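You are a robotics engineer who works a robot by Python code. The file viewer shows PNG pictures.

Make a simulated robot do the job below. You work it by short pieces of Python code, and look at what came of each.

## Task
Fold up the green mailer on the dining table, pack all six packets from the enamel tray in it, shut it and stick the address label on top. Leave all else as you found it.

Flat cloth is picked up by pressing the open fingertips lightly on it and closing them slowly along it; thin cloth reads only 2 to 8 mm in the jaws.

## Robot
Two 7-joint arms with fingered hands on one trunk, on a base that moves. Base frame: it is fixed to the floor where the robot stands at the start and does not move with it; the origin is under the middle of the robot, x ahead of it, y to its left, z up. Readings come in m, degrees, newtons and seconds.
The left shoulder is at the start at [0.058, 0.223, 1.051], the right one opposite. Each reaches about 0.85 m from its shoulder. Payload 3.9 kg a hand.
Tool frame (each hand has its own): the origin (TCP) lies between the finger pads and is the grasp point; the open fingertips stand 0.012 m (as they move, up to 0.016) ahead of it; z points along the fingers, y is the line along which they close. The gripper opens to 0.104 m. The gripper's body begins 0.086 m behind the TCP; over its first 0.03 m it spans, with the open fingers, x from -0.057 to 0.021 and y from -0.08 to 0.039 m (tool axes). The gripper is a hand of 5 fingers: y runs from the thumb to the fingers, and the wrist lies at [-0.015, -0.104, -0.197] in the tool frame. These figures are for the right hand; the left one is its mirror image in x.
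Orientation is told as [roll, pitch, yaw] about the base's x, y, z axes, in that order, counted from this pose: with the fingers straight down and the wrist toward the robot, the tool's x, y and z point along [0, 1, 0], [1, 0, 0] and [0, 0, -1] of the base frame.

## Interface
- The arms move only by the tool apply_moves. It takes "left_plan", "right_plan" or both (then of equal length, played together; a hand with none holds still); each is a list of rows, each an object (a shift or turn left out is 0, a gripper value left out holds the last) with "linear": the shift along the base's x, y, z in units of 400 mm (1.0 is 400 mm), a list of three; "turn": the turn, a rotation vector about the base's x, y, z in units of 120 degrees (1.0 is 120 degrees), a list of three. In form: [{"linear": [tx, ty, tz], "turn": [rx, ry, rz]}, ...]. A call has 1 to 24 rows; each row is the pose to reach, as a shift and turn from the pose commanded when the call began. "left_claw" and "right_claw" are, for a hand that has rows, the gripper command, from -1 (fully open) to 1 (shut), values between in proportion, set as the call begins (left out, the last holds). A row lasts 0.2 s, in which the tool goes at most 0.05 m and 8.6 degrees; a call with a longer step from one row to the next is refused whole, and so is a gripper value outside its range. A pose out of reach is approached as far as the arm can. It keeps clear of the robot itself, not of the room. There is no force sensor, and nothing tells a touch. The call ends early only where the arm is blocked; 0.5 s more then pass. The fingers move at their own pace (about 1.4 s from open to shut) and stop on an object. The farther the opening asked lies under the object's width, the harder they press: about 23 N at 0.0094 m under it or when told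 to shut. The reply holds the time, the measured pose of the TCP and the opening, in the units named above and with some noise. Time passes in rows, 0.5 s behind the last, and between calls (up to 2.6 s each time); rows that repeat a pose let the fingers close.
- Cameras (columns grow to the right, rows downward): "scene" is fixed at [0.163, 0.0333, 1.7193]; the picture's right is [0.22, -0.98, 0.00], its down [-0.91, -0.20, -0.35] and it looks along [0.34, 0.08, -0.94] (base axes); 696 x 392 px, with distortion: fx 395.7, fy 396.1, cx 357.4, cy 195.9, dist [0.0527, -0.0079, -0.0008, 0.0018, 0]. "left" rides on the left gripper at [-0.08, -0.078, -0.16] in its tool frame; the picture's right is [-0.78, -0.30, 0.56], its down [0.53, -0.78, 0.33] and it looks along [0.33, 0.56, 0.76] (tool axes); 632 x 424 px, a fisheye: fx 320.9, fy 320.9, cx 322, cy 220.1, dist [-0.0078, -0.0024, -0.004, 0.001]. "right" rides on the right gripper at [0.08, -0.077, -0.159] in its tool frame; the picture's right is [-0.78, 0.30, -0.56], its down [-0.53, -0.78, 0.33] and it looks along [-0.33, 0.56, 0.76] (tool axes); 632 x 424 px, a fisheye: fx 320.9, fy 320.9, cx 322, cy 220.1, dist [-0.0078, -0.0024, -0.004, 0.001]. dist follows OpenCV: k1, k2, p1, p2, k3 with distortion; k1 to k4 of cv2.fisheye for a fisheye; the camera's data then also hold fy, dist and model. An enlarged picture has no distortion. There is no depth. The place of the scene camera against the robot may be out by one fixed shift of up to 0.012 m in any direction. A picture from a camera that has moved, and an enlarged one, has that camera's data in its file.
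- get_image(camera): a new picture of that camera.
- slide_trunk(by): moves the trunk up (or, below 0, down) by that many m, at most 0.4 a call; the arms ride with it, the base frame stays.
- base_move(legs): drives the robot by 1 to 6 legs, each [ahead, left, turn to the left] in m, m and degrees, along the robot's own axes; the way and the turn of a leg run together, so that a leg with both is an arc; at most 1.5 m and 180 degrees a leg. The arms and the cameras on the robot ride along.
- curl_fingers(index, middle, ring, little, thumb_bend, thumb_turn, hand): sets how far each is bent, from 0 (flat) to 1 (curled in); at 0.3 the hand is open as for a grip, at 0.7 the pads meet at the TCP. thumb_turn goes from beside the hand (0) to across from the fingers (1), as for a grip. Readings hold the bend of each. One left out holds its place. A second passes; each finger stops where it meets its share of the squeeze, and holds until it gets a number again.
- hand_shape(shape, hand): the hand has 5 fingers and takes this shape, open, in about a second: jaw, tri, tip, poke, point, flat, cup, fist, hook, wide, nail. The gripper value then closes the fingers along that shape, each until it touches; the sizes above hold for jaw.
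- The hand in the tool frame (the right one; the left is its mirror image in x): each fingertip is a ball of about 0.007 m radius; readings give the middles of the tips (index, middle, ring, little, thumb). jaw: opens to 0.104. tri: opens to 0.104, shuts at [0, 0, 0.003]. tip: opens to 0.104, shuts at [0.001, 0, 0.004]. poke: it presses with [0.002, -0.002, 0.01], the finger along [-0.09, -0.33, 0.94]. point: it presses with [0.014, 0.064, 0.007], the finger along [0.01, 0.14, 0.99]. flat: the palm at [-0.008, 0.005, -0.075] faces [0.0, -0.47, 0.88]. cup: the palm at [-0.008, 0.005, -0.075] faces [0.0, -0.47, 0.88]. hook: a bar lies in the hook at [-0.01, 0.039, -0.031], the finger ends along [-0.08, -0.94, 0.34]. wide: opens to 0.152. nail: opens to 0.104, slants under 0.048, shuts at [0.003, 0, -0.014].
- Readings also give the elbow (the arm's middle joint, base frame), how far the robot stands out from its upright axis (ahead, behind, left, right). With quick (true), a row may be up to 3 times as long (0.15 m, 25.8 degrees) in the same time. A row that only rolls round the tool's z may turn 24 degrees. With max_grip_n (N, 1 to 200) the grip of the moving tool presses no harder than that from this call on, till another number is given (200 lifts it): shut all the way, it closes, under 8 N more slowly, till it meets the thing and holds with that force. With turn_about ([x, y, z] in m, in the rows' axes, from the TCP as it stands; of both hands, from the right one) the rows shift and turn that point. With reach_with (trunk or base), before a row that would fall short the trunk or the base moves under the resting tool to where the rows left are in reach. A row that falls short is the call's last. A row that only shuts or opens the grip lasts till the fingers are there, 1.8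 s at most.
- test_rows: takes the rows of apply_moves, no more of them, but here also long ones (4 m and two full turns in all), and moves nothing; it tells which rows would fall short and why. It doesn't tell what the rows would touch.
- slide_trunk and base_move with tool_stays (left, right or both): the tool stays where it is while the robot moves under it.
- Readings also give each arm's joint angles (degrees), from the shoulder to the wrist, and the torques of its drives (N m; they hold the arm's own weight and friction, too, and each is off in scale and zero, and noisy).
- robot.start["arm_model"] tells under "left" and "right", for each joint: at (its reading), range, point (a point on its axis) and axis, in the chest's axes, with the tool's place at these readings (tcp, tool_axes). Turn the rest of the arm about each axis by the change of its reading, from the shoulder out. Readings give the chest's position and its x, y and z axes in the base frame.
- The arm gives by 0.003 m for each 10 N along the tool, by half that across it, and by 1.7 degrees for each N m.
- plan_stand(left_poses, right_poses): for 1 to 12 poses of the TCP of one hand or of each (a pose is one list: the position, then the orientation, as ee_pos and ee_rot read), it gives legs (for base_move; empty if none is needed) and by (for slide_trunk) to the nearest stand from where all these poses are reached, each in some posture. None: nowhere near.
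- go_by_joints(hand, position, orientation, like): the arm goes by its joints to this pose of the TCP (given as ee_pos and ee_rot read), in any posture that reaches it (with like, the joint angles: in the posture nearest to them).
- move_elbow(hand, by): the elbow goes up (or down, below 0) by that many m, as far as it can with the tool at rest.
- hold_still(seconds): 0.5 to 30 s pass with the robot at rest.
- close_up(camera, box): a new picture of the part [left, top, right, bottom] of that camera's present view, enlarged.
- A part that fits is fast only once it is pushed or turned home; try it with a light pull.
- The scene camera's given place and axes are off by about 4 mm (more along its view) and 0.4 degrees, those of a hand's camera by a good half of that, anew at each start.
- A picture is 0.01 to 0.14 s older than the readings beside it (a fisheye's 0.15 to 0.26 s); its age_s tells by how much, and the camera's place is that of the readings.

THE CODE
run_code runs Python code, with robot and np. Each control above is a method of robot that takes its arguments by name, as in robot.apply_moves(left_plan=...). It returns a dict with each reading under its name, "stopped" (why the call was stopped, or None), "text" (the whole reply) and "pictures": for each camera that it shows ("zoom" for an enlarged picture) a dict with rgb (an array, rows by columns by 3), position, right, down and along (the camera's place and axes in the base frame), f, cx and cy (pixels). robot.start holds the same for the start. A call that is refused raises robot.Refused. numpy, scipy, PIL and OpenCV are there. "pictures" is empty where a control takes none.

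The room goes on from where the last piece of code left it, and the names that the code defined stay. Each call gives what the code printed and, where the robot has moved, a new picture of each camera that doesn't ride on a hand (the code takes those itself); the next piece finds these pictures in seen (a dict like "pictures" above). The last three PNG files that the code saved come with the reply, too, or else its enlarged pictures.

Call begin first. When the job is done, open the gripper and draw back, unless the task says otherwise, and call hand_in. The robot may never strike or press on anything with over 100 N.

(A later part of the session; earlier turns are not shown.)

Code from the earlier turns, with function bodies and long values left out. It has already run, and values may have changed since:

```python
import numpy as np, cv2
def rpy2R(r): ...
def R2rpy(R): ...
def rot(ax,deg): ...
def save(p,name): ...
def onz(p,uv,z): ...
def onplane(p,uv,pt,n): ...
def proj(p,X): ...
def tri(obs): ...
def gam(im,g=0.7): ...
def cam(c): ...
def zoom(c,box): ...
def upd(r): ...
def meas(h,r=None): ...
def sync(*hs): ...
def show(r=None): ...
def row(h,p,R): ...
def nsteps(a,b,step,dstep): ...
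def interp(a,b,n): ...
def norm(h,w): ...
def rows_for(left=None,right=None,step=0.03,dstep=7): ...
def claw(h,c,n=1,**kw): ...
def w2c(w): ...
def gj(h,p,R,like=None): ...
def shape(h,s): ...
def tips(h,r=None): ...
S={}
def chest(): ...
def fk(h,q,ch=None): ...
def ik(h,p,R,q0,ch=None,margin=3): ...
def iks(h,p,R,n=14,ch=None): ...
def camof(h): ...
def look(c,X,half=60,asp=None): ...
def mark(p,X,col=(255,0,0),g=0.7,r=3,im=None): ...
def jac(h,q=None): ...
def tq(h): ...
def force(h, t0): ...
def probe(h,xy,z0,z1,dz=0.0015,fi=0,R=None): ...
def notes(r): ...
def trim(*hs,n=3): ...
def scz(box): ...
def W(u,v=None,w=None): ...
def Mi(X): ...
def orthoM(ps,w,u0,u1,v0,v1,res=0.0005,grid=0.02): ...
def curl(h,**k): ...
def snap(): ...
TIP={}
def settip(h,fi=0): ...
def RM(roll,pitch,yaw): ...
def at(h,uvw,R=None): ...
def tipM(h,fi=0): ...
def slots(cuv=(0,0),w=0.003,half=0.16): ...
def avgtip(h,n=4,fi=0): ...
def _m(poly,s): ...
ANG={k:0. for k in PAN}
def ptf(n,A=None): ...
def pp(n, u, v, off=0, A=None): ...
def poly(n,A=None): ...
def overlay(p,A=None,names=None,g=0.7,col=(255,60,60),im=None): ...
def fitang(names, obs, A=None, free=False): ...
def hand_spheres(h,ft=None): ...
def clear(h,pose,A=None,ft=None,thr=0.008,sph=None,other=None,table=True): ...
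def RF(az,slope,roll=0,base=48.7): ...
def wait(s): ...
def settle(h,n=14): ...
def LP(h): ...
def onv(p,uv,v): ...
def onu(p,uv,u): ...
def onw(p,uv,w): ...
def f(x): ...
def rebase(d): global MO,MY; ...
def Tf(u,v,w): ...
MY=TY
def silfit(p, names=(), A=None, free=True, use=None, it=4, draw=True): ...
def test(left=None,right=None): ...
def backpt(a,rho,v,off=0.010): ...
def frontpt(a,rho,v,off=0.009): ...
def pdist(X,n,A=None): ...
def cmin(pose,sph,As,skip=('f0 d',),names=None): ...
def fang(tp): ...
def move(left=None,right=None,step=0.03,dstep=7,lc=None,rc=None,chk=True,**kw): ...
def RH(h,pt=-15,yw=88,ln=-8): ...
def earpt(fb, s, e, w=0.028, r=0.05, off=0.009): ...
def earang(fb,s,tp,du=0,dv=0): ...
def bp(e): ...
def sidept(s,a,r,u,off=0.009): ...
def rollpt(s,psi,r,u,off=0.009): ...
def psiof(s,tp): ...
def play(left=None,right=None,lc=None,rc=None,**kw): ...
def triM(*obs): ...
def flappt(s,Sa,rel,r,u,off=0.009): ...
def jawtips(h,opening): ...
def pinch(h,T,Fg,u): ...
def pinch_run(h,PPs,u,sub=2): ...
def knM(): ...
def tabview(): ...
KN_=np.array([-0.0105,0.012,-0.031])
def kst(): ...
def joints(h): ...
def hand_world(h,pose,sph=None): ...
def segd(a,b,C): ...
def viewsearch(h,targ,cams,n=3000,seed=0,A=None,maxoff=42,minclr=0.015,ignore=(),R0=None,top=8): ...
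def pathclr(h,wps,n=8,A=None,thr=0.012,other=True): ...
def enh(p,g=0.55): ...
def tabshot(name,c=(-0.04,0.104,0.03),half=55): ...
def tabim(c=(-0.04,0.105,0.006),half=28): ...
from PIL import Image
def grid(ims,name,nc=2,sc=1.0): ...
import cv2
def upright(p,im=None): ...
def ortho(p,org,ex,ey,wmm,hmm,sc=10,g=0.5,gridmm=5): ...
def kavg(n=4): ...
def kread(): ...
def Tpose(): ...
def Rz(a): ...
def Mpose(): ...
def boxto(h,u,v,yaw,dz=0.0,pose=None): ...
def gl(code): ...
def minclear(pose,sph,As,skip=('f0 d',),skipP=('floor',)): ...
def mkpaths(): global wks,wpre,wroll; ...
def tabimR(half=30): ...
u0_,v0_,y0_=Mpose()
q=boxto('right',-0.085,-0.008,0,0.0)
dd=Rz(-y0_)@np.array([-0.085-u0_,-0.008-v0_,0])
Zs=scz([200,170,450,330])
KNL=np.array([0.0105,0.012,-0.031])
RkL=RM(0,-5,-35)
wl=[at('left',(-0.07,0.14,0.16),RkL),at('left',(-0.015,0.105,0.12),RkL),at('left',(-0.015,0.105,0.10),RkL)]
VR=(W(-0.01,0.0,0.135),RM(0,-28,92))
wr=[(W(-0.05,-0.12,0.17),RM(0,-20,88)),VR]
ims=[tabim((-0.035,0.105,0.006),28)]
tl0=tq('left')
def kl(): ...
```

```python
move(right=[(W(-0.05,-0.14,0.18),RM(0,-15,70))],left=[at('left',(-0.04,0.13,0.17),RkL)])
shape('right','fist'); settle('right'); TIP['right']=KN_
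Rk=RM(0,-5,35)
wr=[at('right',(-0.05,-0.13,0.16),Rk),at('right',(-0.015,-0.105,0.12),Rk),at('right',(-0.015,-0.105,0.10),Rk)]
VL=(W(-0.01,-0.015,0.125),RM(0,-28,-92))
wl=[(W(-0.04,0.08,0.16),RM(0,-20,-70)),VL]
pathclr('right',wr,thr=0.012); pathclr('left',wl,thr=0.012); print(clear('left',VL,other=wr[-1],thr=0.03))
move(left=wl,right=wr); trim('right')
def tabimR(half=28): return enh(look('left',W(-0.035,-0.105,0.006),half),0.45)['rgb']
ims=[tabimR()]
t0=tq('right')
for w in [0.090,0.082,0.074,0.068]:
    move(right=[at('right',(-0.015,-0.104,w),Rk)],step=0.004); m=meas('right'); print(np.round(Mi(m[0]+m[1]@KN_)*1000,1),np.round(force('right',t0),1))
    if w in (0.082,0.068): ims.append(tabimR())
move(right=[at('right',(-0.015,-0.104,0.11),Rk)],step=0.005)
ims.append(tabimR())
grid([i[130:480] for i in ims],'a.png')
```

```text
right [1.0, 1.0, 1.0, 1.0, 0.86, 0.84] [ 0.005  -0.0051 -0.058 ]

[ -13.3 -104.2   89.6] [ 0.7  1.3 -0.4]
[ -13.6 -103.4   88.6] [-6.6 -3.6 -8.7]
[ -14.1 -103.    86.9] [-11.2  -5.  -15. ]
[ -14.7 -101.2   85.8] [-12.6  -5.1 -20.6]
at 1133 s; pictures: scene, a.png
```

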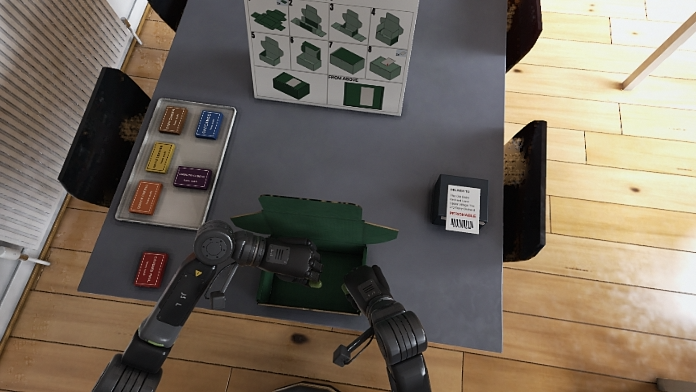

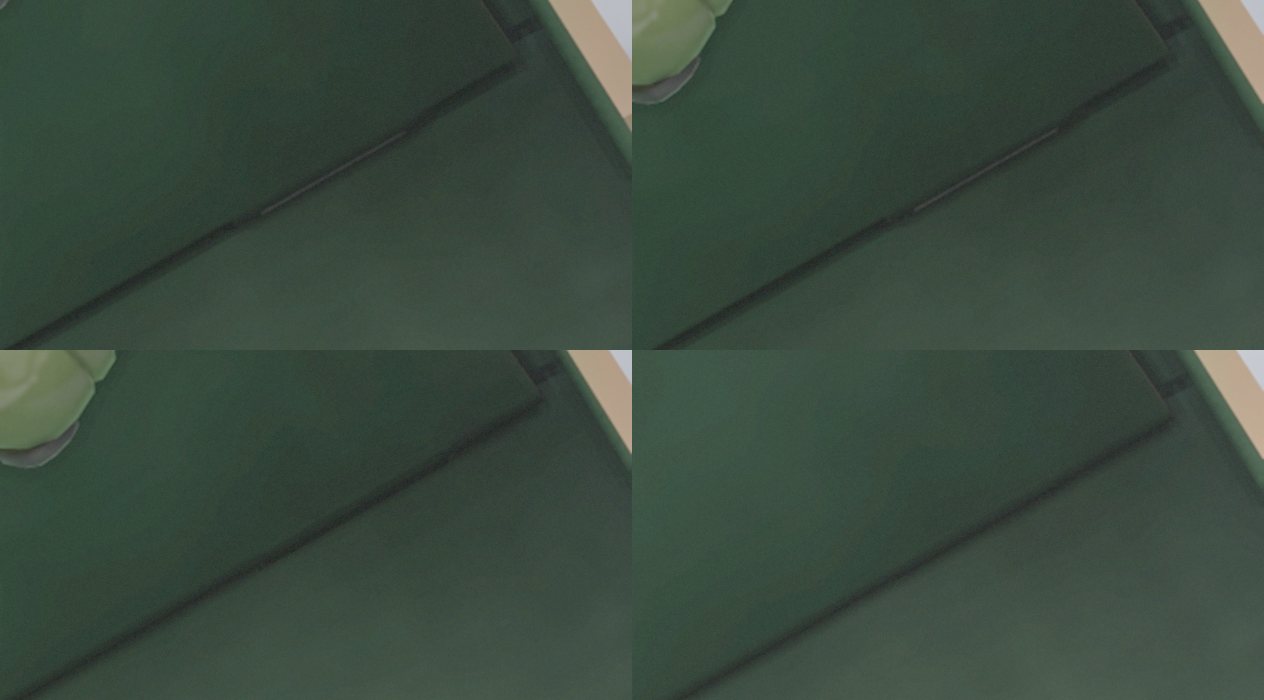

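```python
move(right=[at('right',(-0.05,-0.14,0.17),Rk),(W(-0.14,-0.27,0.17),RM(0,-10,45))],left=[(W(-0.04,0.08,0.17),RM(0,-15,-75)),(W(-0.15,0.2,0.19),RM(0,-10,-60))])
shape('left','jaw'); claw('left',w2c(0.075),3); settle('left')
def orthoW(p,cx,cy,z,wmm,hmm,sc=3,g=0.8,gr=20):
    a=(np.arange(int(wmm*sc))+.5)/sc-wmm/2; b=hmm/2-(np.arange(int(hmm*sc))+.5)/sc
    X=np.stack(np.broadcast_arrays(cx+b[:,None]/1000,cy-a[None,:]/1000,z),-1)
    uv=proj(p,X.reshape(-1,3)).reshape(len(b),len(a),2).astype(np.float32)
    im=cv2.remap((255*(p['rgb']/255.)**g).astype(np.uint8),uv[...,0],uv[...,1],cv2.INTER_CUBIC)
    raw=im.copy()
    for y in np.arange(np.ceil((cy*1000-wmm/2)/gr),np.floor((cy*1000+wmm/2)/gr)+1)*gr:
        px=int((cy*1000-y+wmm/2)*sc); cv2.putText(im,'%d'%y,(px-10,12),0,0.33,(255,255,0),1)
        for x in np.arange(np.ceil((cx*1000-hmm/2)/gr),np.floor((cx*1000+hmm/2)/gr)+1)*gr:
            py=int((hmm/2-(x-cx*1000))*sc); cv2.circle(im,(px,py),1,(255,255,0),-1); cv2.putText(im,'%d'%x,(2,py+4),0,0.33,(255,255,0),1)
    return im,raw
Zt=scz([100,90,250,235]); Zc=scz([115,240,195,300])
a,rawT=orthoW(Zt,0.51,0.59,0.782,240,360); b,rawC=orthoW(Zc,0.226,0.547,0.779,130,130)
grid([a,b],'a.png',2)
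Zs=scz([200,170,450,330]); Image.fromarray(ortho(Zs,(0,0,85),(0,-1,0),(1,0,0),320,220,3,0.7,20)).save('b.png')
```

```text
left [0.41, 0.41, 0.41, 0.42, 0.42, 0.99] [-0.0051  0.0459  0.0043]
at 1141 s; pictures: scene, a.png, b.png
```

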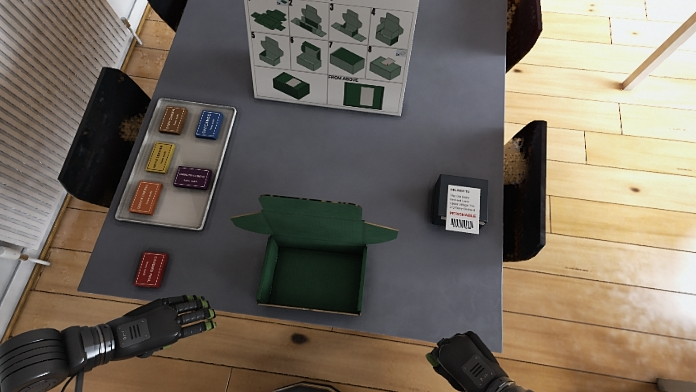

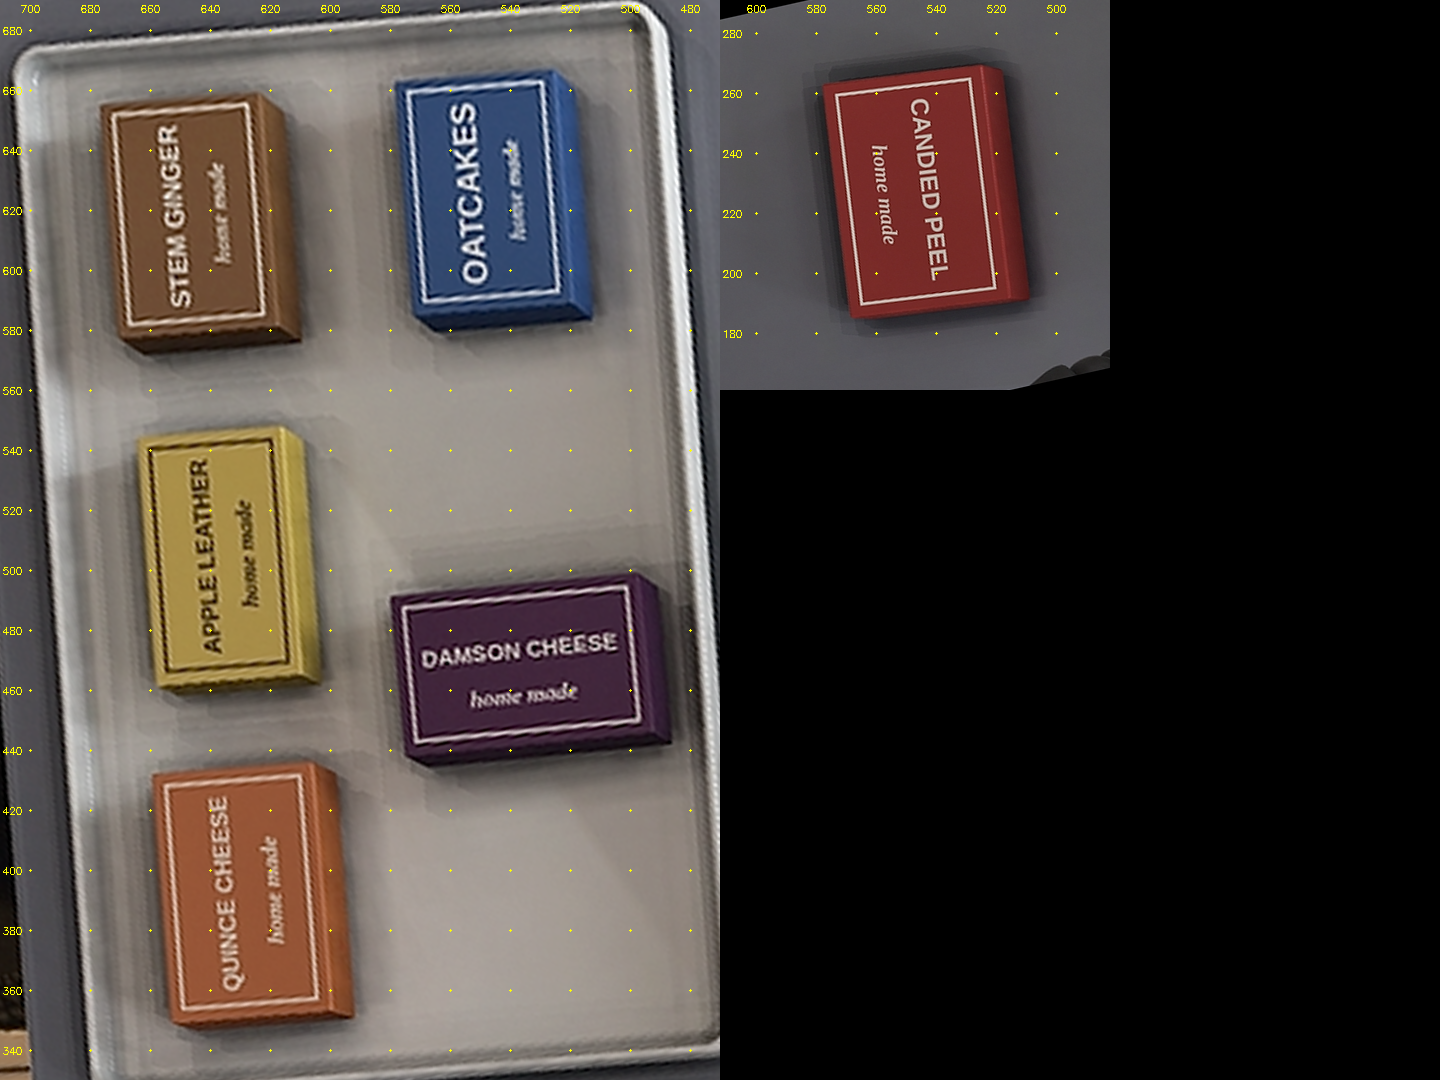

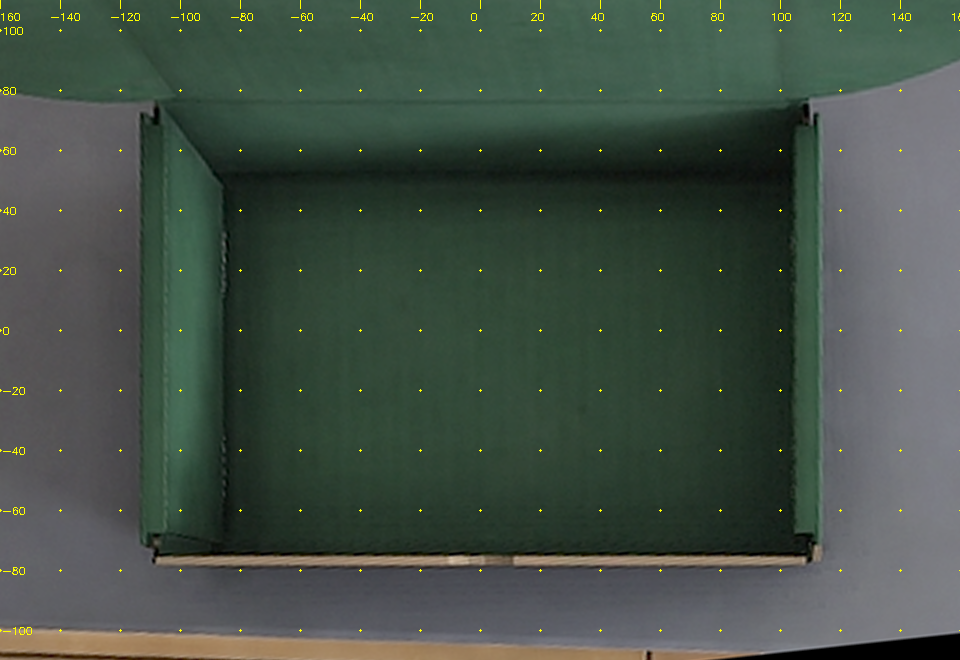

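```python
PK={'candied':(0.2273,0.5493,6.5,0.0137,0.053,0.759),'quince':(0.395,0.6345,4.4,0.012,0.0535,0.762),'apple':(0.509,0.6435,4.4,0.0095,0.049,0.762),
    'ginger':(0.621,0.6513,4.1,0.013,0.0534,0.762),'oat':(0.6295,0.5523,3.9,0.0137,0.053,0.762),'damson':(0.4713,0.5397,95.3,0.013,0.0525,0.762)}
def gpose(n,dz=0.0,tilt=0):
    x,y,yw,h,wd,z0=PK[n]
    return (np.array([x,y,z0+0.014+dz]), rot('z',yw)@rot('y',-tilt)@rpy2R([0,0,-90]))
def P6(p): return [float(a) for a in list(p[0])+list(R2rpy(p[1]))]
drop=[(W(0.005,s*0.04,0.03),RM(0,0,-90)) for s in (1,-1)]
for tilt in [0,12]:
    ps=[P6(gpose(n,0,tilt)) for n in PK]+[P6(d_) for d_ in drop]+[P6((W(0,0.04,0.14),RM(0,0,-90)))]
    r=robot.plan_stand(left_poses=ps); print(tilt,r['text'])
print(S['r']['text'][-420:])
```

```text
0 legs: [[0.3, 0.15, 0.0], [0.0, 0.0, -15.0]]
by: 0.0
12 legs: [[0.225, 0.15, 0.0], [0.0, 0.0, -30.0]]
by: 0.0
gles: [21.4, 32.5, 17.2, 121.4, -109.9, 101.5, 156.1]
right_joint torques: [8.25, 8.52, 3.3, 2.04, 0.06, -1.32, -0.05]
right_elbow: [-0.0881, -0.2625, 0.8775]
trunk travel left (down, up): [-0.25, 0.141]
robot x, y, heading: [-0.2501, 0.1295, 4.4]
stands out: [0.461, 0.394, 0.555, 0.474]
chest position: [-0.2596, 0.1283, 1.1353]
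chest axes: [[0.9943, 0.0784, -0.0728], [-0.0786, 0.9969, 0.0], [0.0726, 0.0057, 0.9973]]
at 1141 s; pictures: scene
```

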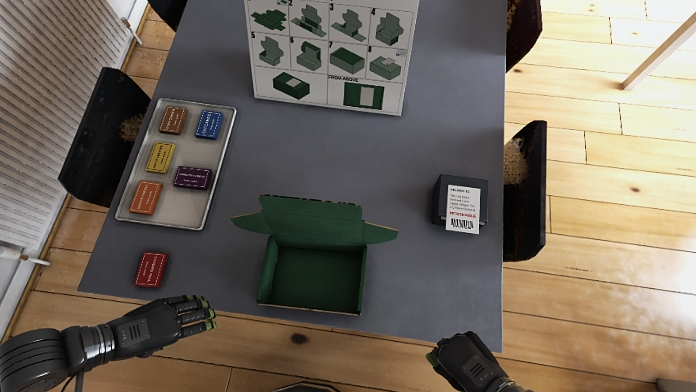

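```python
for s in (1,-1):
    for op in (0.053,0.062):
        print(s,op,clear('left',(W(0.008,s*0.038,0.0175),RM(0,0,-90)),ft=jawtips('left',op),thr=0.014))
g=gpose('candied',0.07)
move(left=[(np.array([0.17,0.50,0.93]),g[1]),g]); trim('left'); show()
def pkview(n,name='a.png'):
    x,y,yw,h,wd,z0=PK[n]
    p=look('left',np.array([x,y,z0+h]),110)
    a,_=orthoW(p,x,y,z0+h,130,130,5,0.8,10)
    c=np.array([[1,1],[1,-1],[-1,-1],[-1,1]])*np.array([0.04,wd/2]); c=(rot('z',yw)[:2,:2]@c.T).T
    pts=np.stack([(65-c[:,1]*1000)*5,(65-c[:,0]*1000)*5],1).astype(np.int32)
    cv2.polylines(a,[pts],True,(0,255,255),1,cv2.LINE_AA); Image.fromarray(a).save(name); return p
pc=pkview('candied'); save(cam('left'),'b.png')
```

```text
1 0.053 floor/f0 d:2 floor/f1 d:3 floor/th d:3 table/f0 d:5 table/f1 d:6 table/th d:6 floor/f2 d:7 dL/wrist:9 IL/th p:10 table/f2 d:10 lid/palm:12 B/f3 d:14
1 0.062 floor/f0 d:3 floor/f1 d:3 floor/th d:4 table/f0 d:6 table/f1 d:6 floor/f2 d:7 table/th d:7 dL/wrist:9 IL/th p:9 table/f2 d:10 lid/palm:12 IL/th m:12 B/f3 d:13 B/f3 m:14
-1 0.053 floor/f0 d:2 floor/f1 d:3 floor/th d:3 table/f0 d:5 table/f1 d:6 table/th d:6 floor/f2 d:7 IR/f1 p:7 IR/f1 m:8 eBR/f1 p:10 table/f2 d:10 eBR/f1 m:11 IR/f2 p:11 lid/palm:12 IR/f2 m:12 SR/f1 p:13 IR/f1 d:13 B/f3 d:14 eBR/f2 p:14
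-1 0.062 floor/f0 d:3 floor/f1 d:3 floor/th d:4 IR/f1 p:5 IR/f1 m:6 table/f0 d:6 table/f1 d:6 floor/f2 d:7 table/th d:7 eBR/f1 p:8 eBR/f1 m:9 IR/f1 d:10 IR/f2 p:10 table/f2 d:10 SR/f1 p:11 IR/f2 m:11 lid/palm:12 SR/f1 m:12 IR/f2 d:12 B/f3 d:13 eBR/f1 d:13 eBR/f2 p:13 B/f3 m:14
left [0.227  0.5471 0.8428] [0.0, -0.1, -83.5] w 0.0748 err [ 0.  -0.1 -0.1] 0.0 q [55.4, 47.1, -31.5, 61.1, -88.4, 98.0, 95.5] elb [-0.0664, 0.6004, 1.0018]
right [ 0.1817 -0.1214  0.9311] [0.1, -10.0, 51.3] w 0.0 err [1.3 0.4 2.1] 0.1 q [21.5, 32.5, 17.2, 121.4, -109.8, 101.5, 156.1] elb [-0.0881, -0.2625, 0.8775]
t 1145.4 stopped None
at 1145 s; pictures: scene, a.png, b.png
```

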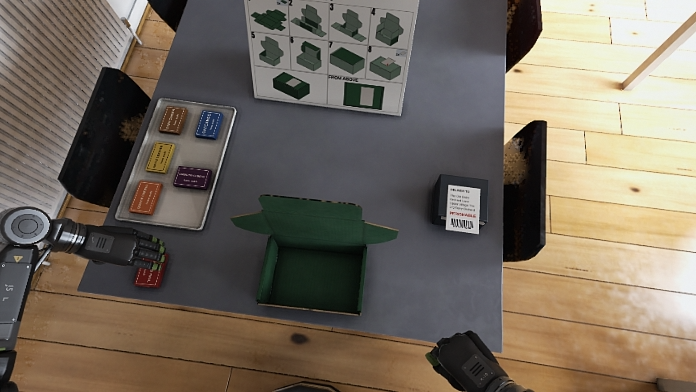

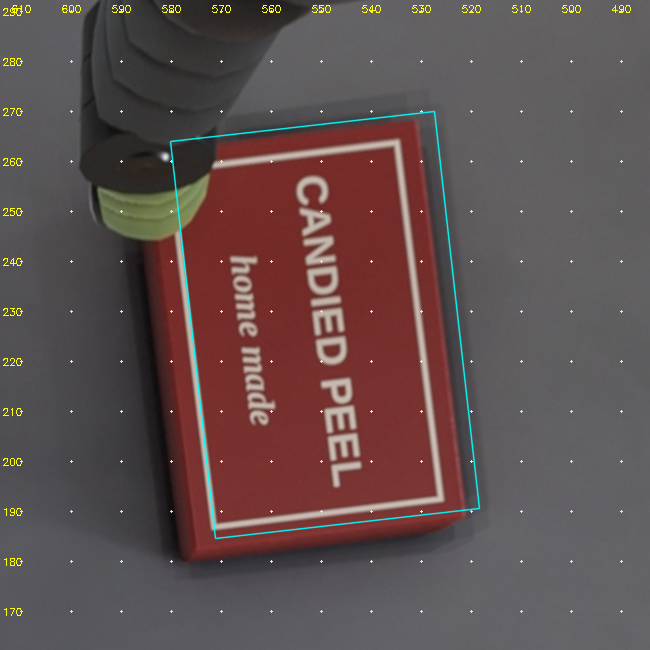

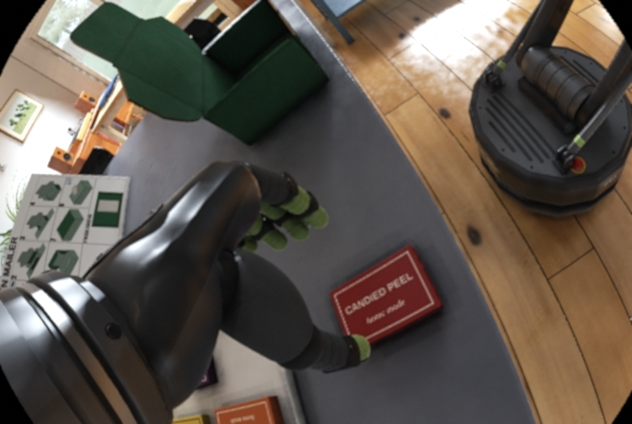

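```python
TILT=8
def gpose(n,dz=0.0,tilt=None):
    tilt=TILT if tilt is None else tilt
    x,y,yw,h,wd,z0=PK[n]
    return (np.array([x,y,z0+0.014+dz])+rot('z',yw)@np.array([-0.003,0,0]), rot('z',yw)@rot('y',-tilt)@rpy2R([0,0,-90]))
def setpk(n,dx,dy,dyaw=0):
    a=list(PK[n]); a[0]+=dx/1000; a[1]+=dy/1000; a[2]+=dyaw; PK[n]=tuple(a)
def grab(n,op=None):
    wd=PK[n][4]; op=op or wd+0.016
    move(left=[gpose(n,0.03)],lc=w2c(op),step=0.015); claw('left',w2c(op),1); trim('left')
    t_=tq('left')
    move(left=[gpose(n,0.008)],step=0.008); move(left=[gpose(n,0.0)],step=0.003)
    print('down',np.round((meas('left')[0]-S['left'][0])*1000,1),np.round(force('left',t_),1),S['r']['left_width'])
    claw('left',1,5,max_grip_n=10)
    print('shut',S['r']['left_width'],S['r']['left_bend'])
    move(left=[gpose(n,0.03)],step=0.006)
    print('lifted',S['r']['left_width'])
setpk('candied',-1.7,3.5)
grab('candied',0.075)
save(look('left',S['left'][0],100),'a.png')
```

```text
down [ 0.8 -1.1  0.9] [-1.2  0.5  0.8] 0.0748
shut 0.0494 [0.51, 0.51, 0.52, 0.56, 0.52, 1.0]
lifted 0.0493
at 1154 s; pictures: scene, a.png
```

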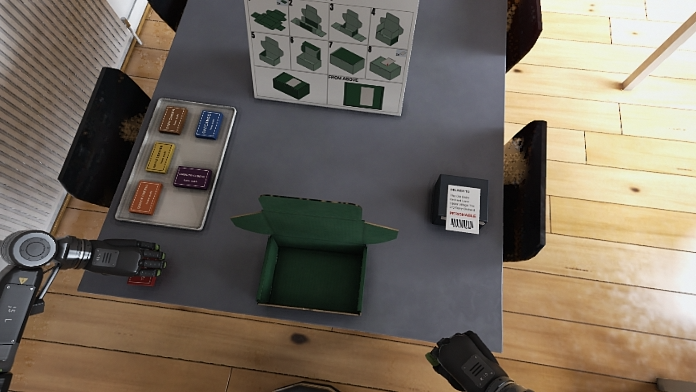

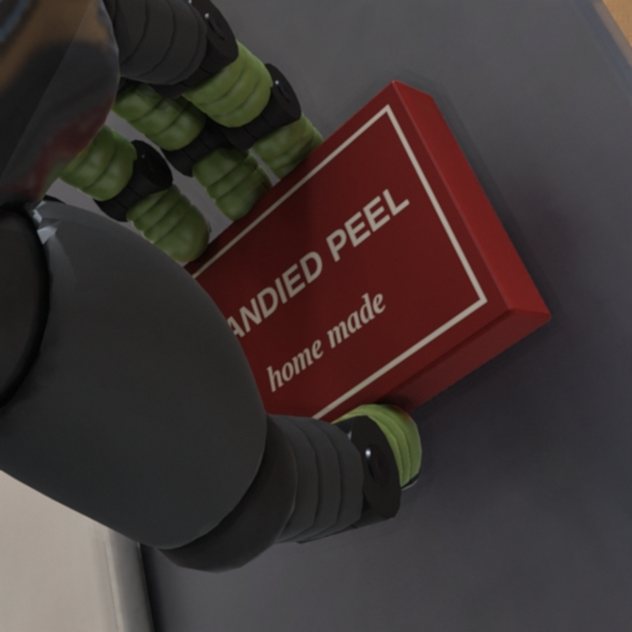

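```python
STACK={1:0.0035,-1:0.0035}; VS={1:0.039,-1:-0.036}; US=0.009
def ppose(s,w): return (W(US-0.003,VS[s],w), rot('z',MY)@rot('y',-TILT)@rpy2R([0,0,-90]))
def place(n,s,via=None):
    h,wd=PK[n][3],PK[n][4]
    p_=S['left']; top=ppose(s,0.135)
    wps=[(np.array([p_[0][0],p_[0][1],0.895]),p_[1])]+(via or [])+[(W(-0.02,0.20,0.14),top[1]),(W(-0.005,VS[s],0.135),top[1]),ppose(s,STACK[s]+0.05)]
    move(left=wps,step=0.03); trim('left')
    print('width',S['r']['left_width']); assert S['r']['left_width']>wd-0.008
    t_=tq('left')
    move(left=[ppose(s,STACK[s]+0.022)],step=0.01); move(left=[ppose(s,STACK[s]+0.0135)],step=0.003)
    print('down',np.round((meas('left')[0]-S['left'][0])*1000,1),np.round(force('left',t_),1))
    claw('left',w2c(wd+0.007),4); print('open',S['r']['left_width'])
    move(left=[ppose(s,STACK[s]+0.04)],step=0.006); STACK[s]+=h
    move(left=[(W(-0.005,VS[s],0.135),top[1])],step=0.025)
    claw('left',w2c(0.07),1,max_grip_n=200)
pathclr('left',[(np.array([0.2226,0.55,0.895]),S['left'][1]),(W(-0.02,0.20,0.14),ppose(1,0)[1]),(W(-0.005,-0.036,0.135),ppose(1,0)[1]),ppose(-1,0.03)],thr=0.015)
place('candied',-1)
save(enh(cam('left'),0.7),'a.png')
```

```text
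3 0.75 IR/f1 m:14
3 0.88 IR/f1 p:10 IR/f1 m:11
3 1.0 IR/f1 p:10 IR/f1 m:11 eBR/f1 p:13 floor/f0 d:14 eBR/f1 m:14 IR/f2 p:15
width 0.0493
down [ 0.9  0.1 -0.2] [ 0.5  0.1 -3.8]
open 0.0604
at 1168 s; pictures: scene, a.png
```

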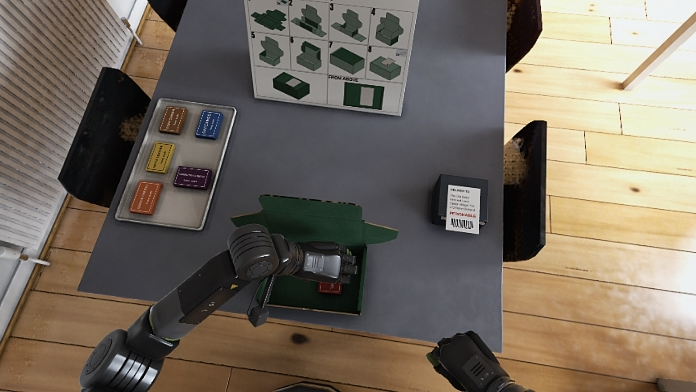

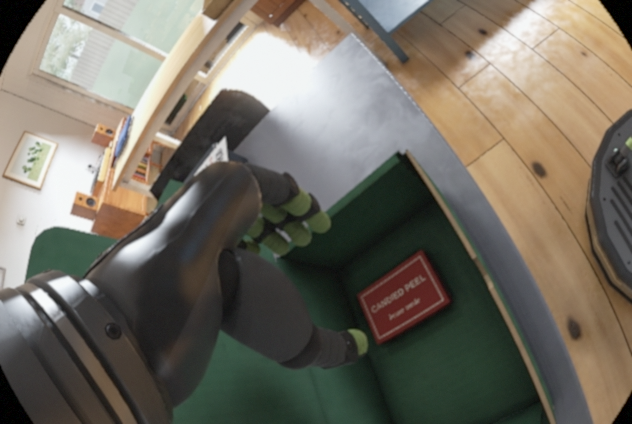

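```python
def base():
    b=S['r']['robot x, y, heading']; return np.array(b,float)
def rel(a,l,z):
    b=base(); return np.array([b[0],b[1],0])+rot('z',b[2])@np.array([a,l,z])
wl=[(W(-0.04,0.16,0.16),S['left'][1]),(rel(0.48,0.38,0.93),rpy2R([0,0,-60]))]
wr=[(rel(0.33,-0.36,0.96),rpy2R([0,0,30])),(rel(0.22,-0.42,0.93),rpy2R([0,0,0]))]
print(test(left=wl,right=wr))
move(left=wl,right=wr); show()
```

```text
right hand would fall short: row 2 (row 2: joint 4 at its end (1 is at the shoulder); short by 0.032 m and 8.0 degrees; the last pose is in reach with the trunk moved by -0.1 m; with reach_with the robot looks for a place from which the rows are in reach)
Traceback (most recent call last):
  File "code203", line 9, in <module>
    move(left=wl,right=wr); show()
    ~~~~^^^^^^^^^^^^^^^^^^
  File "code75", line 4, in move
    if not t.startswith('every'): raise RuntimeError('not run: '+t)
                                  ^^^^^^^^^^^^^^^^^^^^^^^^^^^^^^^^^
RuntimeError: not run: right hand would fall short: row 2 (row 2: joint 4 at its end (1 is at the shoulder); short by 0.032 m and 8.0 degrees; the last pose is in reach with the trunk moved by -0.1 m; with reach_with the robot looks for a place from which the rows are in reach)
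at 1168 s; pictures: scene
```

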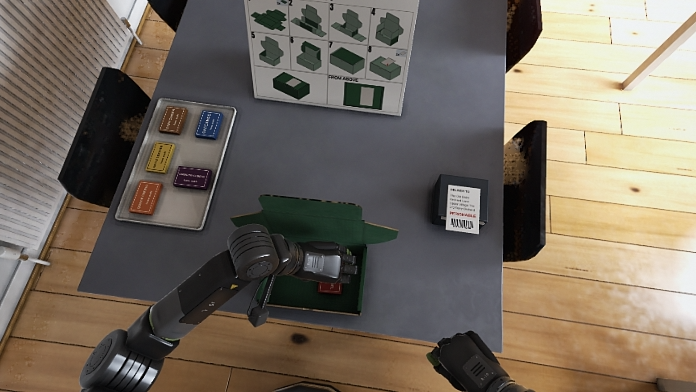

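```python
wr=[(rel(0.36,-0.38,0.95),rpy2R([0,0,35])),(rel(0.28,-0.54,0.93),rpy2R([0,0,10]))]
move(left=wl,right=wr); show()
print(S['r']['stands out'] if 'stands out' in S['r'] else '')
S['r']=robot.base_move(legs=[[0.23,0.183,0],[0,0,-26]]); print(S['r']['stopped']); sync('left','right'); show(); print(base())
```

```text
left [0.2    0.5472 0.9291] [-0.1, -0.1, -59.9] w 0.0694 err [ 0.7  2.  -0.9] 0.2 q [48.5, 58.9, -22.3, 84.7, -85.5, 90.0, 128.9] elb [-0.125, 0.6396, 1.0212]
right [ 0.0712 -0.3871  0.9308] [0.3, 0.0, 10.3] w 0.0 err [0.7 0.3 0.8] 0.4 q [-9.9, 44.8, 61.4, 114.7, -110.4, 103.0, 160.2] elb [-0.2259, -0.3376, 0.919]
t 1172.0 stopped None
[0.549, 0.394, 0.57, 0.614]
None
left [0.5478 0.5128 0.9291] [-0.1, -0.1, -85.6] w 0.0694 err [0. 0. 0.] 0.0 q [48.7, 58.9, -22.4, 84.6, -85.5, 90.2, 128.9] elb [0.2968, 0.7382, 1.0203]
right [ 0.0282 -0.275   0.9316] [0.2, -0.3, -15.8] w 0.0 err [0. 0. 0.] 0.0 q [-9.9, 44.5, 61.6, 115.0, -110.7, 102.7, 160.5] elb [-0.2181, -0.0989, 0.9168]
t 1175.4 stopped None
[ -0.0364   0.3309 -21.2   ]
at 1175 s; pictures: scene
```

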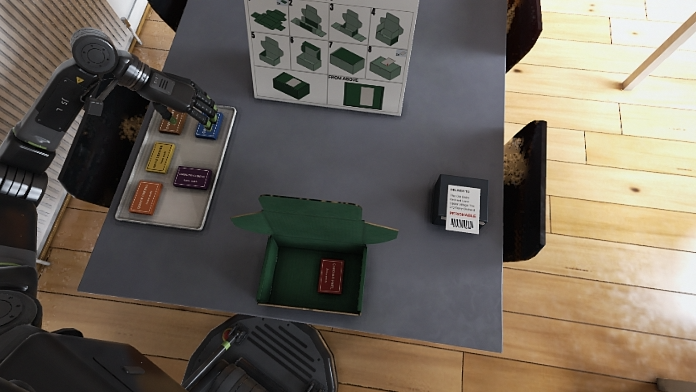

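```python
for n in ['quince','apple','ginger','oat','damson']:
    setpk(n,-1.7,3.5)
    print(n,test(left=[gpose(n,0.12),gpose(n,0.0),gpose(n,0.12),(W(-0.02,0.20,0.14),ppose(1,0)[1]),ppose(1,0.135),ppose(1,0.02),ppose(-1,0.135),ppose(-1,0.03)])[:200])
move(left=[gpose('quince',0.12),gpose('quince',0.07)]); trim('left'); show()
def pkview(n,name='a.png',half=110):
    x,y,yw,h,wd,z0=PK[n]
    p=look('left',np.array([x,y,z0+h]),half)
    a,_=orthoW(p,x,y,z0+h,150,130,4,0.8,10)
    c=np.array([[1,1],[1,-1],[-1,-1],[-1,1]])*np.array([0.041,wd/2]); c=(rot('z',yw)[:2,:2]@c.T).T
    pts=np.stack([(75-c[:,1]*1000)*4,(65-c[:,0]*1000)*4],1).astype(np.int32)
    cv2.polylines(a,[pts],True,(0,255,255),1,cv2.LINE_AA); Image.fromarray(a).save(name); return p
pc=pkview('quince'); save(cam('left'),'b.png')
```

```text
quince left hand would fall short: row 4, 5, 6, 7, 8 (row 4: joint 4 at its end (1 is at the shoulder); short by 0.145 m and 1.0 degrees; another posture of the arm reaches the last pose; with reach_with the
apple left hand would fall short: row 4, 5, 6, 7, 8 (row 4: joint 4 at its end (1 is at the shoulder); short by 0.11 m and 0.0 degrees; another posture of the arm reaches the last pose; with reach_with the 
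ginger left hand would fall short: row 4, 5 (row 4: joint 4 at its end (1 is at the shoulder); short by 0.098 m and 0.0 degrees; another posture of the arm reaches the last pose; with reach_with the robot lo
oat left hand would fall short: row 4, 5 (row 4: joint 4, 7 at its end (1 is at the shoulder); short by 0.084 m and 0.0 degrees; another posture of the arm reaches the last pose; with reach_with the robot
damson left hand would fall short: row 1, 2, 3, 4, 5 (row 1: joint 5, 6, 7 at its end (1 is at the shoulder); short by 0.02 m and 22.0 degrees; another posture of the arm reaches the last pose; with reach_wi
left [0.3912 0.6384 0.8456] [7.9, 0.1, -85.6] w 0.0694 err [0.  0.1 0. ] 0.0 q [28.3, 111.4, -60.4, 113.4, -31.9, 35.8, 79.9] elb [0.152, 0.8283, 1.2293]
right [ 0.0279 -0.2745  0.932 ] [0.2, -0.3, -15.8] w 0.0 err [-0.3  0.5  0.4] 0.0 q [-9.8, 44.6, 61.5, 115.0, -110.8, 102.7, 160.5] elb [-0.2173, -0.1015, 0.9154]
t 1180.1 stopped None
at 1180 s; pictures: scene, a.png, b.png
```

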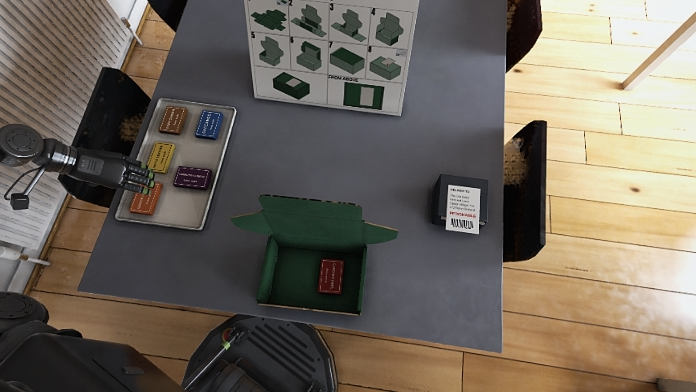

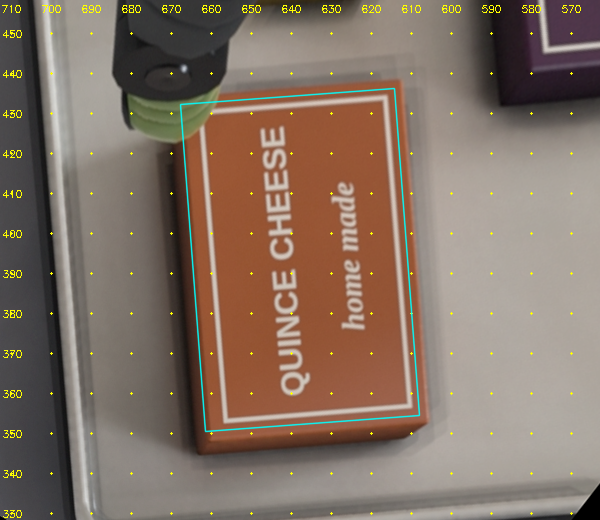

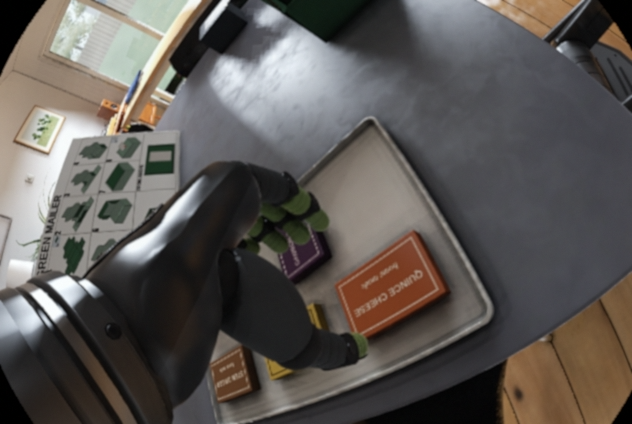

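```python
def basew(dx,dy,dyaw=0,stay='left'):
    b=base(); d_=rot('z',-b[2])@np.array([dx,dy,0])
    legs=[[float(d_[0]),float(d_[1]),0.0]]+([[0,0,float(dyaw)]] if dyaw else [])
    S['r']=robot.base_move(legs=legs,tool_stays=stay) if stay else robot.base_move(legs=legs)
    for h in ('left','right'):
        if stay not in (h,'both'): sync(h)
    if S['r']['stopped']: print('stopped',S['r']['stopped'])
    if stay: trim(*(['left','right'] if stay=='both' else [stay]))
    print('base',base())
for n in ['quince','apple','ginger','oat','damson']: setpk(n,1.0,-1.0)
basew(-0.13,0)
VIA=lambda: [(np.array([0.33,0.47,0.895]),ppose(1,0)[1])]
for n in ['quince','apple','damson']:
    print(n,test(left=[gpose(n,0.12),gpose(n,0.0),gpose(n,0.12)]+VIA()+[(W(-0.02,0.20,0.14),ppose(1,0)[1]),ppose(1,0.135),ppose(1,0.02),ppose(-1,0.135),ppose(-1,0.03)])[:200])
show()
```

```text
base [ -0.1681   0.3309 -21.4   ]
quince every row is in reach
apple every row is in reach
damson left hand would fall short: row 1, 2, 3, 4 (row 1: joint 5, 7 at its end (1 is at the shoulder); short by 0.028 m and 19.0 degrees; another posture of the arm reaches the last pose; with reach_with th
left [0.393  0.6395 0.8455] [7.9, 0.1, -85.5] w 0.0694 err [0.  0.  0.1] 0.0 q [26.3, 85.2, -33.1, 85.7, -58.3, 60.7, 98.3] elb [0.085, 0.8207, 1.1016]
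right [-0.0976 -0.2744  0.9305] [0.1, -0.2, -15.7] w 0.0 err [-0.4  0.2  0. ] 0.0 q [-9.8, 44.5, 61.6, 115.0, -110.8, 102.7, 160.5] elb [-0.346, -0.1015, 0.9143]
t 1184.9 stopped None
at 1185 s; pictures: scene
```

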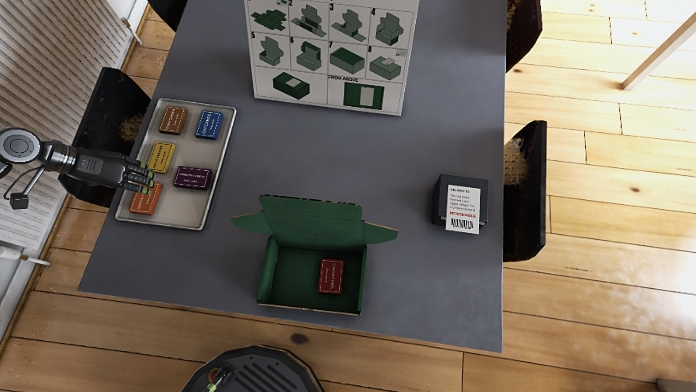

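```python
VIA=lambda: [(np.array([0.27,0.49,0.895]),ppose(1,0)[1])]
grab('quince')
pathclr('left',[(np.array([S['left'][0][0],S['left'][0][1],0.895]),S['left'][1])]+VIA()+[(W(-0.02,0.20,0.14),ppose(1,0)[1]),(W(-0.005,0.039,0.135),ppose(1,0)[1]),ppose(1,0.03)],thr=0.02)
save(look('left',S['left'][0],100),'a.png')
```

```text
down [ 1.2 -1.1  0.3] [ 1.2 -1.4 -2.3] 0.069
shut 0.0495 [0.51, 0.51, 0.52, 0.56, 0.52, 1.0]
lifted 0.0487
4 0.62 IL/th m:15 IL/th d:17
4 0.75 IL/th m:15 IL/th d:17 eFL/th m:19
4 0.88 IL/th m:14 IL/th d:17 eFL/th m:18 eBL/th m:19 IL/th p:19
4 1.0 IL/th p:11 IL/th m:14 floor/f0 d:15 floor/th d:16 floor/f1 d:17 eFL/th m:17 SL/th p:17 IL/th d:17 B/f3 d:18 table/f0 d:18 eFL/th p:19 eBL/th m:19 tabl
at 1194 s; pictures: scene, a.png
```

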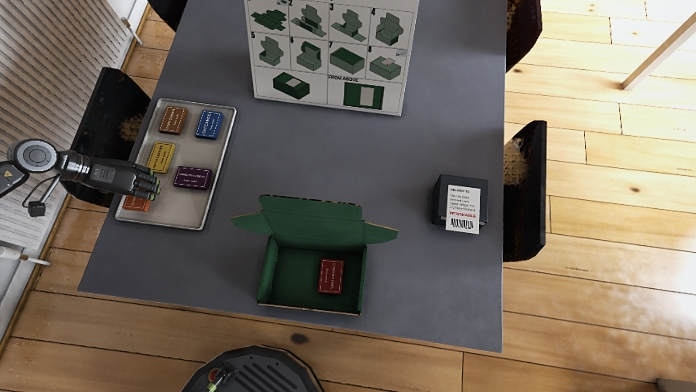

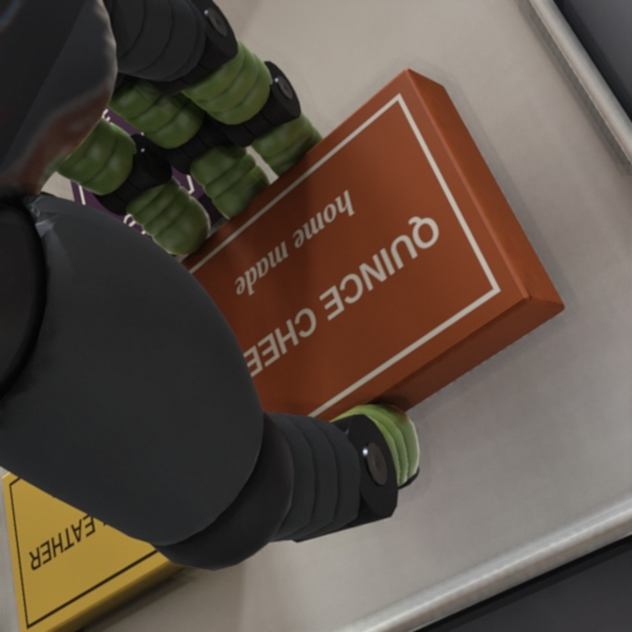

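```python
place('quince',1,VIA())
save(enh(cam('left'),0.7),'b.png')
def backto(n,dz=0.07):
    g=gpose(n,dz)
    move(left=[(W(-0.02,0.20,0.14),ppose(1,0)[1])]+VIA()+[(np.array([g[0][0],g[0][1],0.89]),g[1]),g]); trim('left')
backto('apple'); pc=pkview('apple')
```

```text
width 0.0482
down [-2.9 -0.3  1. ] [-2.3  2.8 -0.1]
open 0.0604
at 1215 s; pictures: scene, b.png, a.png
```

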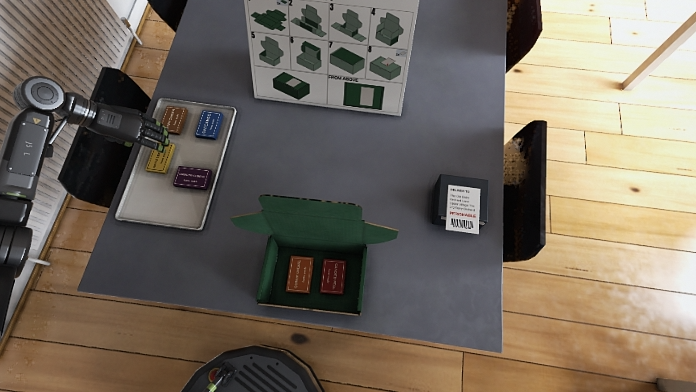

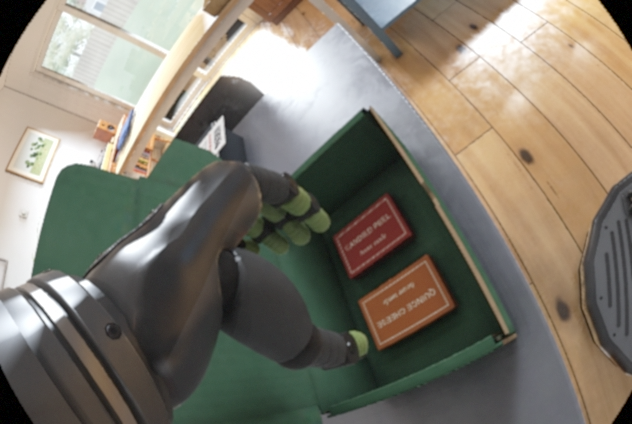

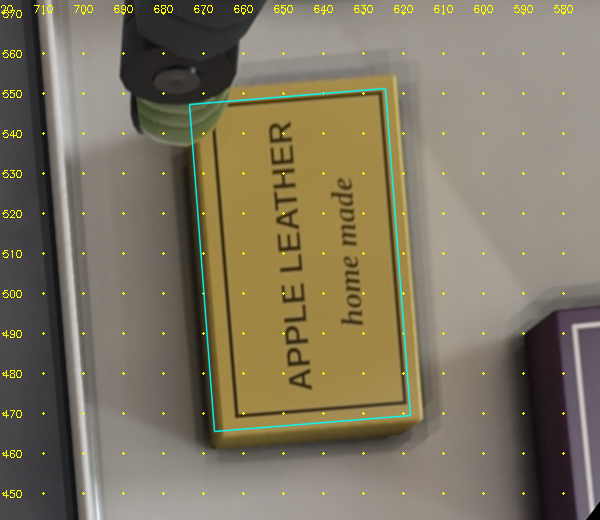

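```python
setpk('apple',1.5,-2.3); a_=list(PK['apple']); a_[5]-=0.0012; PK['apple']=tuple(a_)
grab('apple')
save(look('left',S['left'][0],100),'a.png')
assert S['r']['left_width']>0.04
place('apple',-1,VIA())
save(enh(cam('left'),0.7),'b.png')
```

```text
down [ 0.9 -1.4  0.5] [ 0.3 -0.8 -4.4] 0.0649
shut 0.0486 [0.53, 0.53, 0.56, 0.61, 0.5, 1.0]
lifted 0.0429
width 0.0429
down [-0.6  0.8  0.8] [-2.   2.1 -1.9]
open 0.0569
at 1240 s; pictures: scene, a.png, b.png
```

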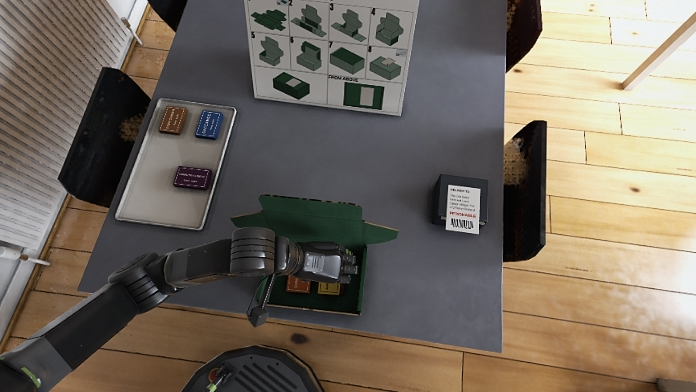

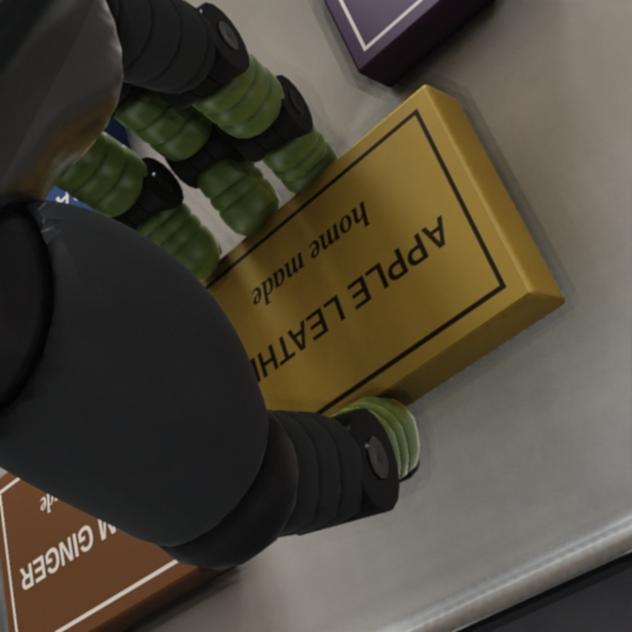

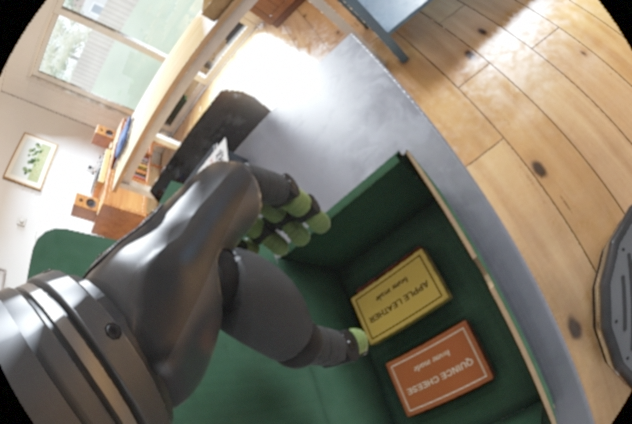

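```python
move(left=[(W(-0.02,0.20,0.14),ppose(1,0)[1])]+VIA()+[(np.array([0.42,0.55,0.89]),ppose(1,0)[1])]); show()
tail=VIA()+[(W(-0.02,0.20,0.14),ppose(1,0)[1]),ppose(1,0.135),ppose(1,0.02)]
for yw in (95.3,-84.7):
    a_=list(PK['damson']); a_[2]=yw; PK['damson']=tuple(a_)
    print(yw,test(left=[gpose('damson',0.12),gpose('damson',0.0),gpose('damson',0.12)]+tail)[:250])
for n in ('oat','ginger'): print(n,test(left=[gpose(n,0.12),gpose(n,0.0),gpose(n,0.12)]+tail)[:250])
```

```text
left [0.4202 0.5522 0.8903] [8.0, 0.2, -83.8] w 0.0711 err [0.2 2.2 0.3] 0.2 q [30.0, 56.1, -2.4, 89.9, -95.1, 88.2, 121.5] elb [0.131, 0.7465, 0.9728]
right [-0.0981 -0.2752  0.9309] [0.1, -0.2, -15.7] w 0.0 err [-0.9 -0.6  0.4] 0.0 q [-9.8, 44.5, 61.5, 115.0, -110.8, 102.7, 160.5] elb [-0.3444, -0.1019, 0.9135]
t 1244.8 stopped None
95.3 left hand would fall short: row 1, 2, 3, 4 (row 1: joint 5, 7 at its end (1 is at the shoulder); short by 0.012 m and 20.0 degrees; another posture of the arm reaches the last pose; with reach_with the robot looks for a place from which the rows are 
-84.7 left hand would fall short: row 1, 2, 3, 5 (row 1: joint 6 at its end (1 is at the shoulder); short by 0.002 m and 4.0 degrees; another posture of the arm reaches the last pose; with reach_with the robot looks for a place from which the rows are in r
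oat left hand would fall short: row 1, 2, 3 (row 1: the arm is stretched; short by 0.047 m and 0.0 degrees; another posture of the arm reaches the last pose; with reach_with the robot looks for a place from which the rows are in reach)
ginger left hand would fall short: row 1, 2, 3, 4 (row 1: the arm is stretched; short by 0.065 m and 0.0 degrees; another posture of the arm reaches the last pose; with reach_with the robot looks for a place from which the rows are in reach)
at 1245 s; pictures: scene
```

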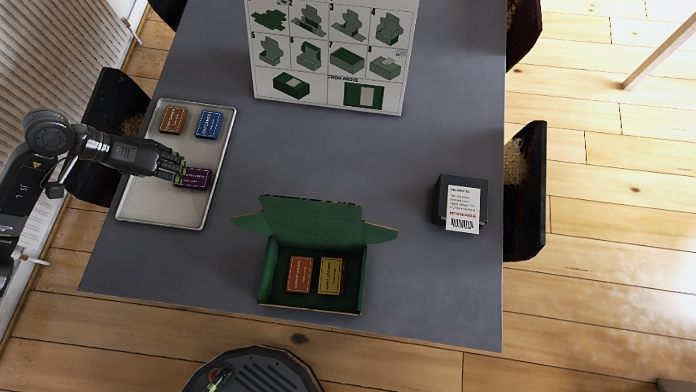

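```python
basew(0.12,0)
for n in ('oat','ginger','damson'): print(n,test(left=[gpose(n,0.12),gpose(n,0.0),gpose(n,0.12),(np.array([0.42,0.55,0.89]),ppose(1,0)[1])])[:250])
move(left=[gpose('oat',0.11),gpose('oat',0.07)]); trim('left'); pc=pkview('oat'); show()
```

```text
base [ -0.0455   0.3313 -21.2   ]
oat every row is in reach
ginger every row is in reach
damson every row is in reach
left [0.6264 0.555  0.8439] [7.9, 0.2, -86.1] w 0.0711 err [0. 0. 0.] 0.0 q [49.8, 46.7, -15.4, 58.8, -101.3, 87.4, 102.5] elb [0.3118, 0.6869, 0.9866]
right [ 0.0217 -0.2747  0.9312] [0.2, -0.1, -15.8] w 0.0 err [ 2.2 -1.1  0.1] 0.0 q [-9.9, 44.3, 61.4, 115.0, -110.9, 102.6, 160.3] elb [-0.2285, -0.0941, 0.9168]
t 1253.3 stopped None
at 1253 s; pictures: scene, a.png
```

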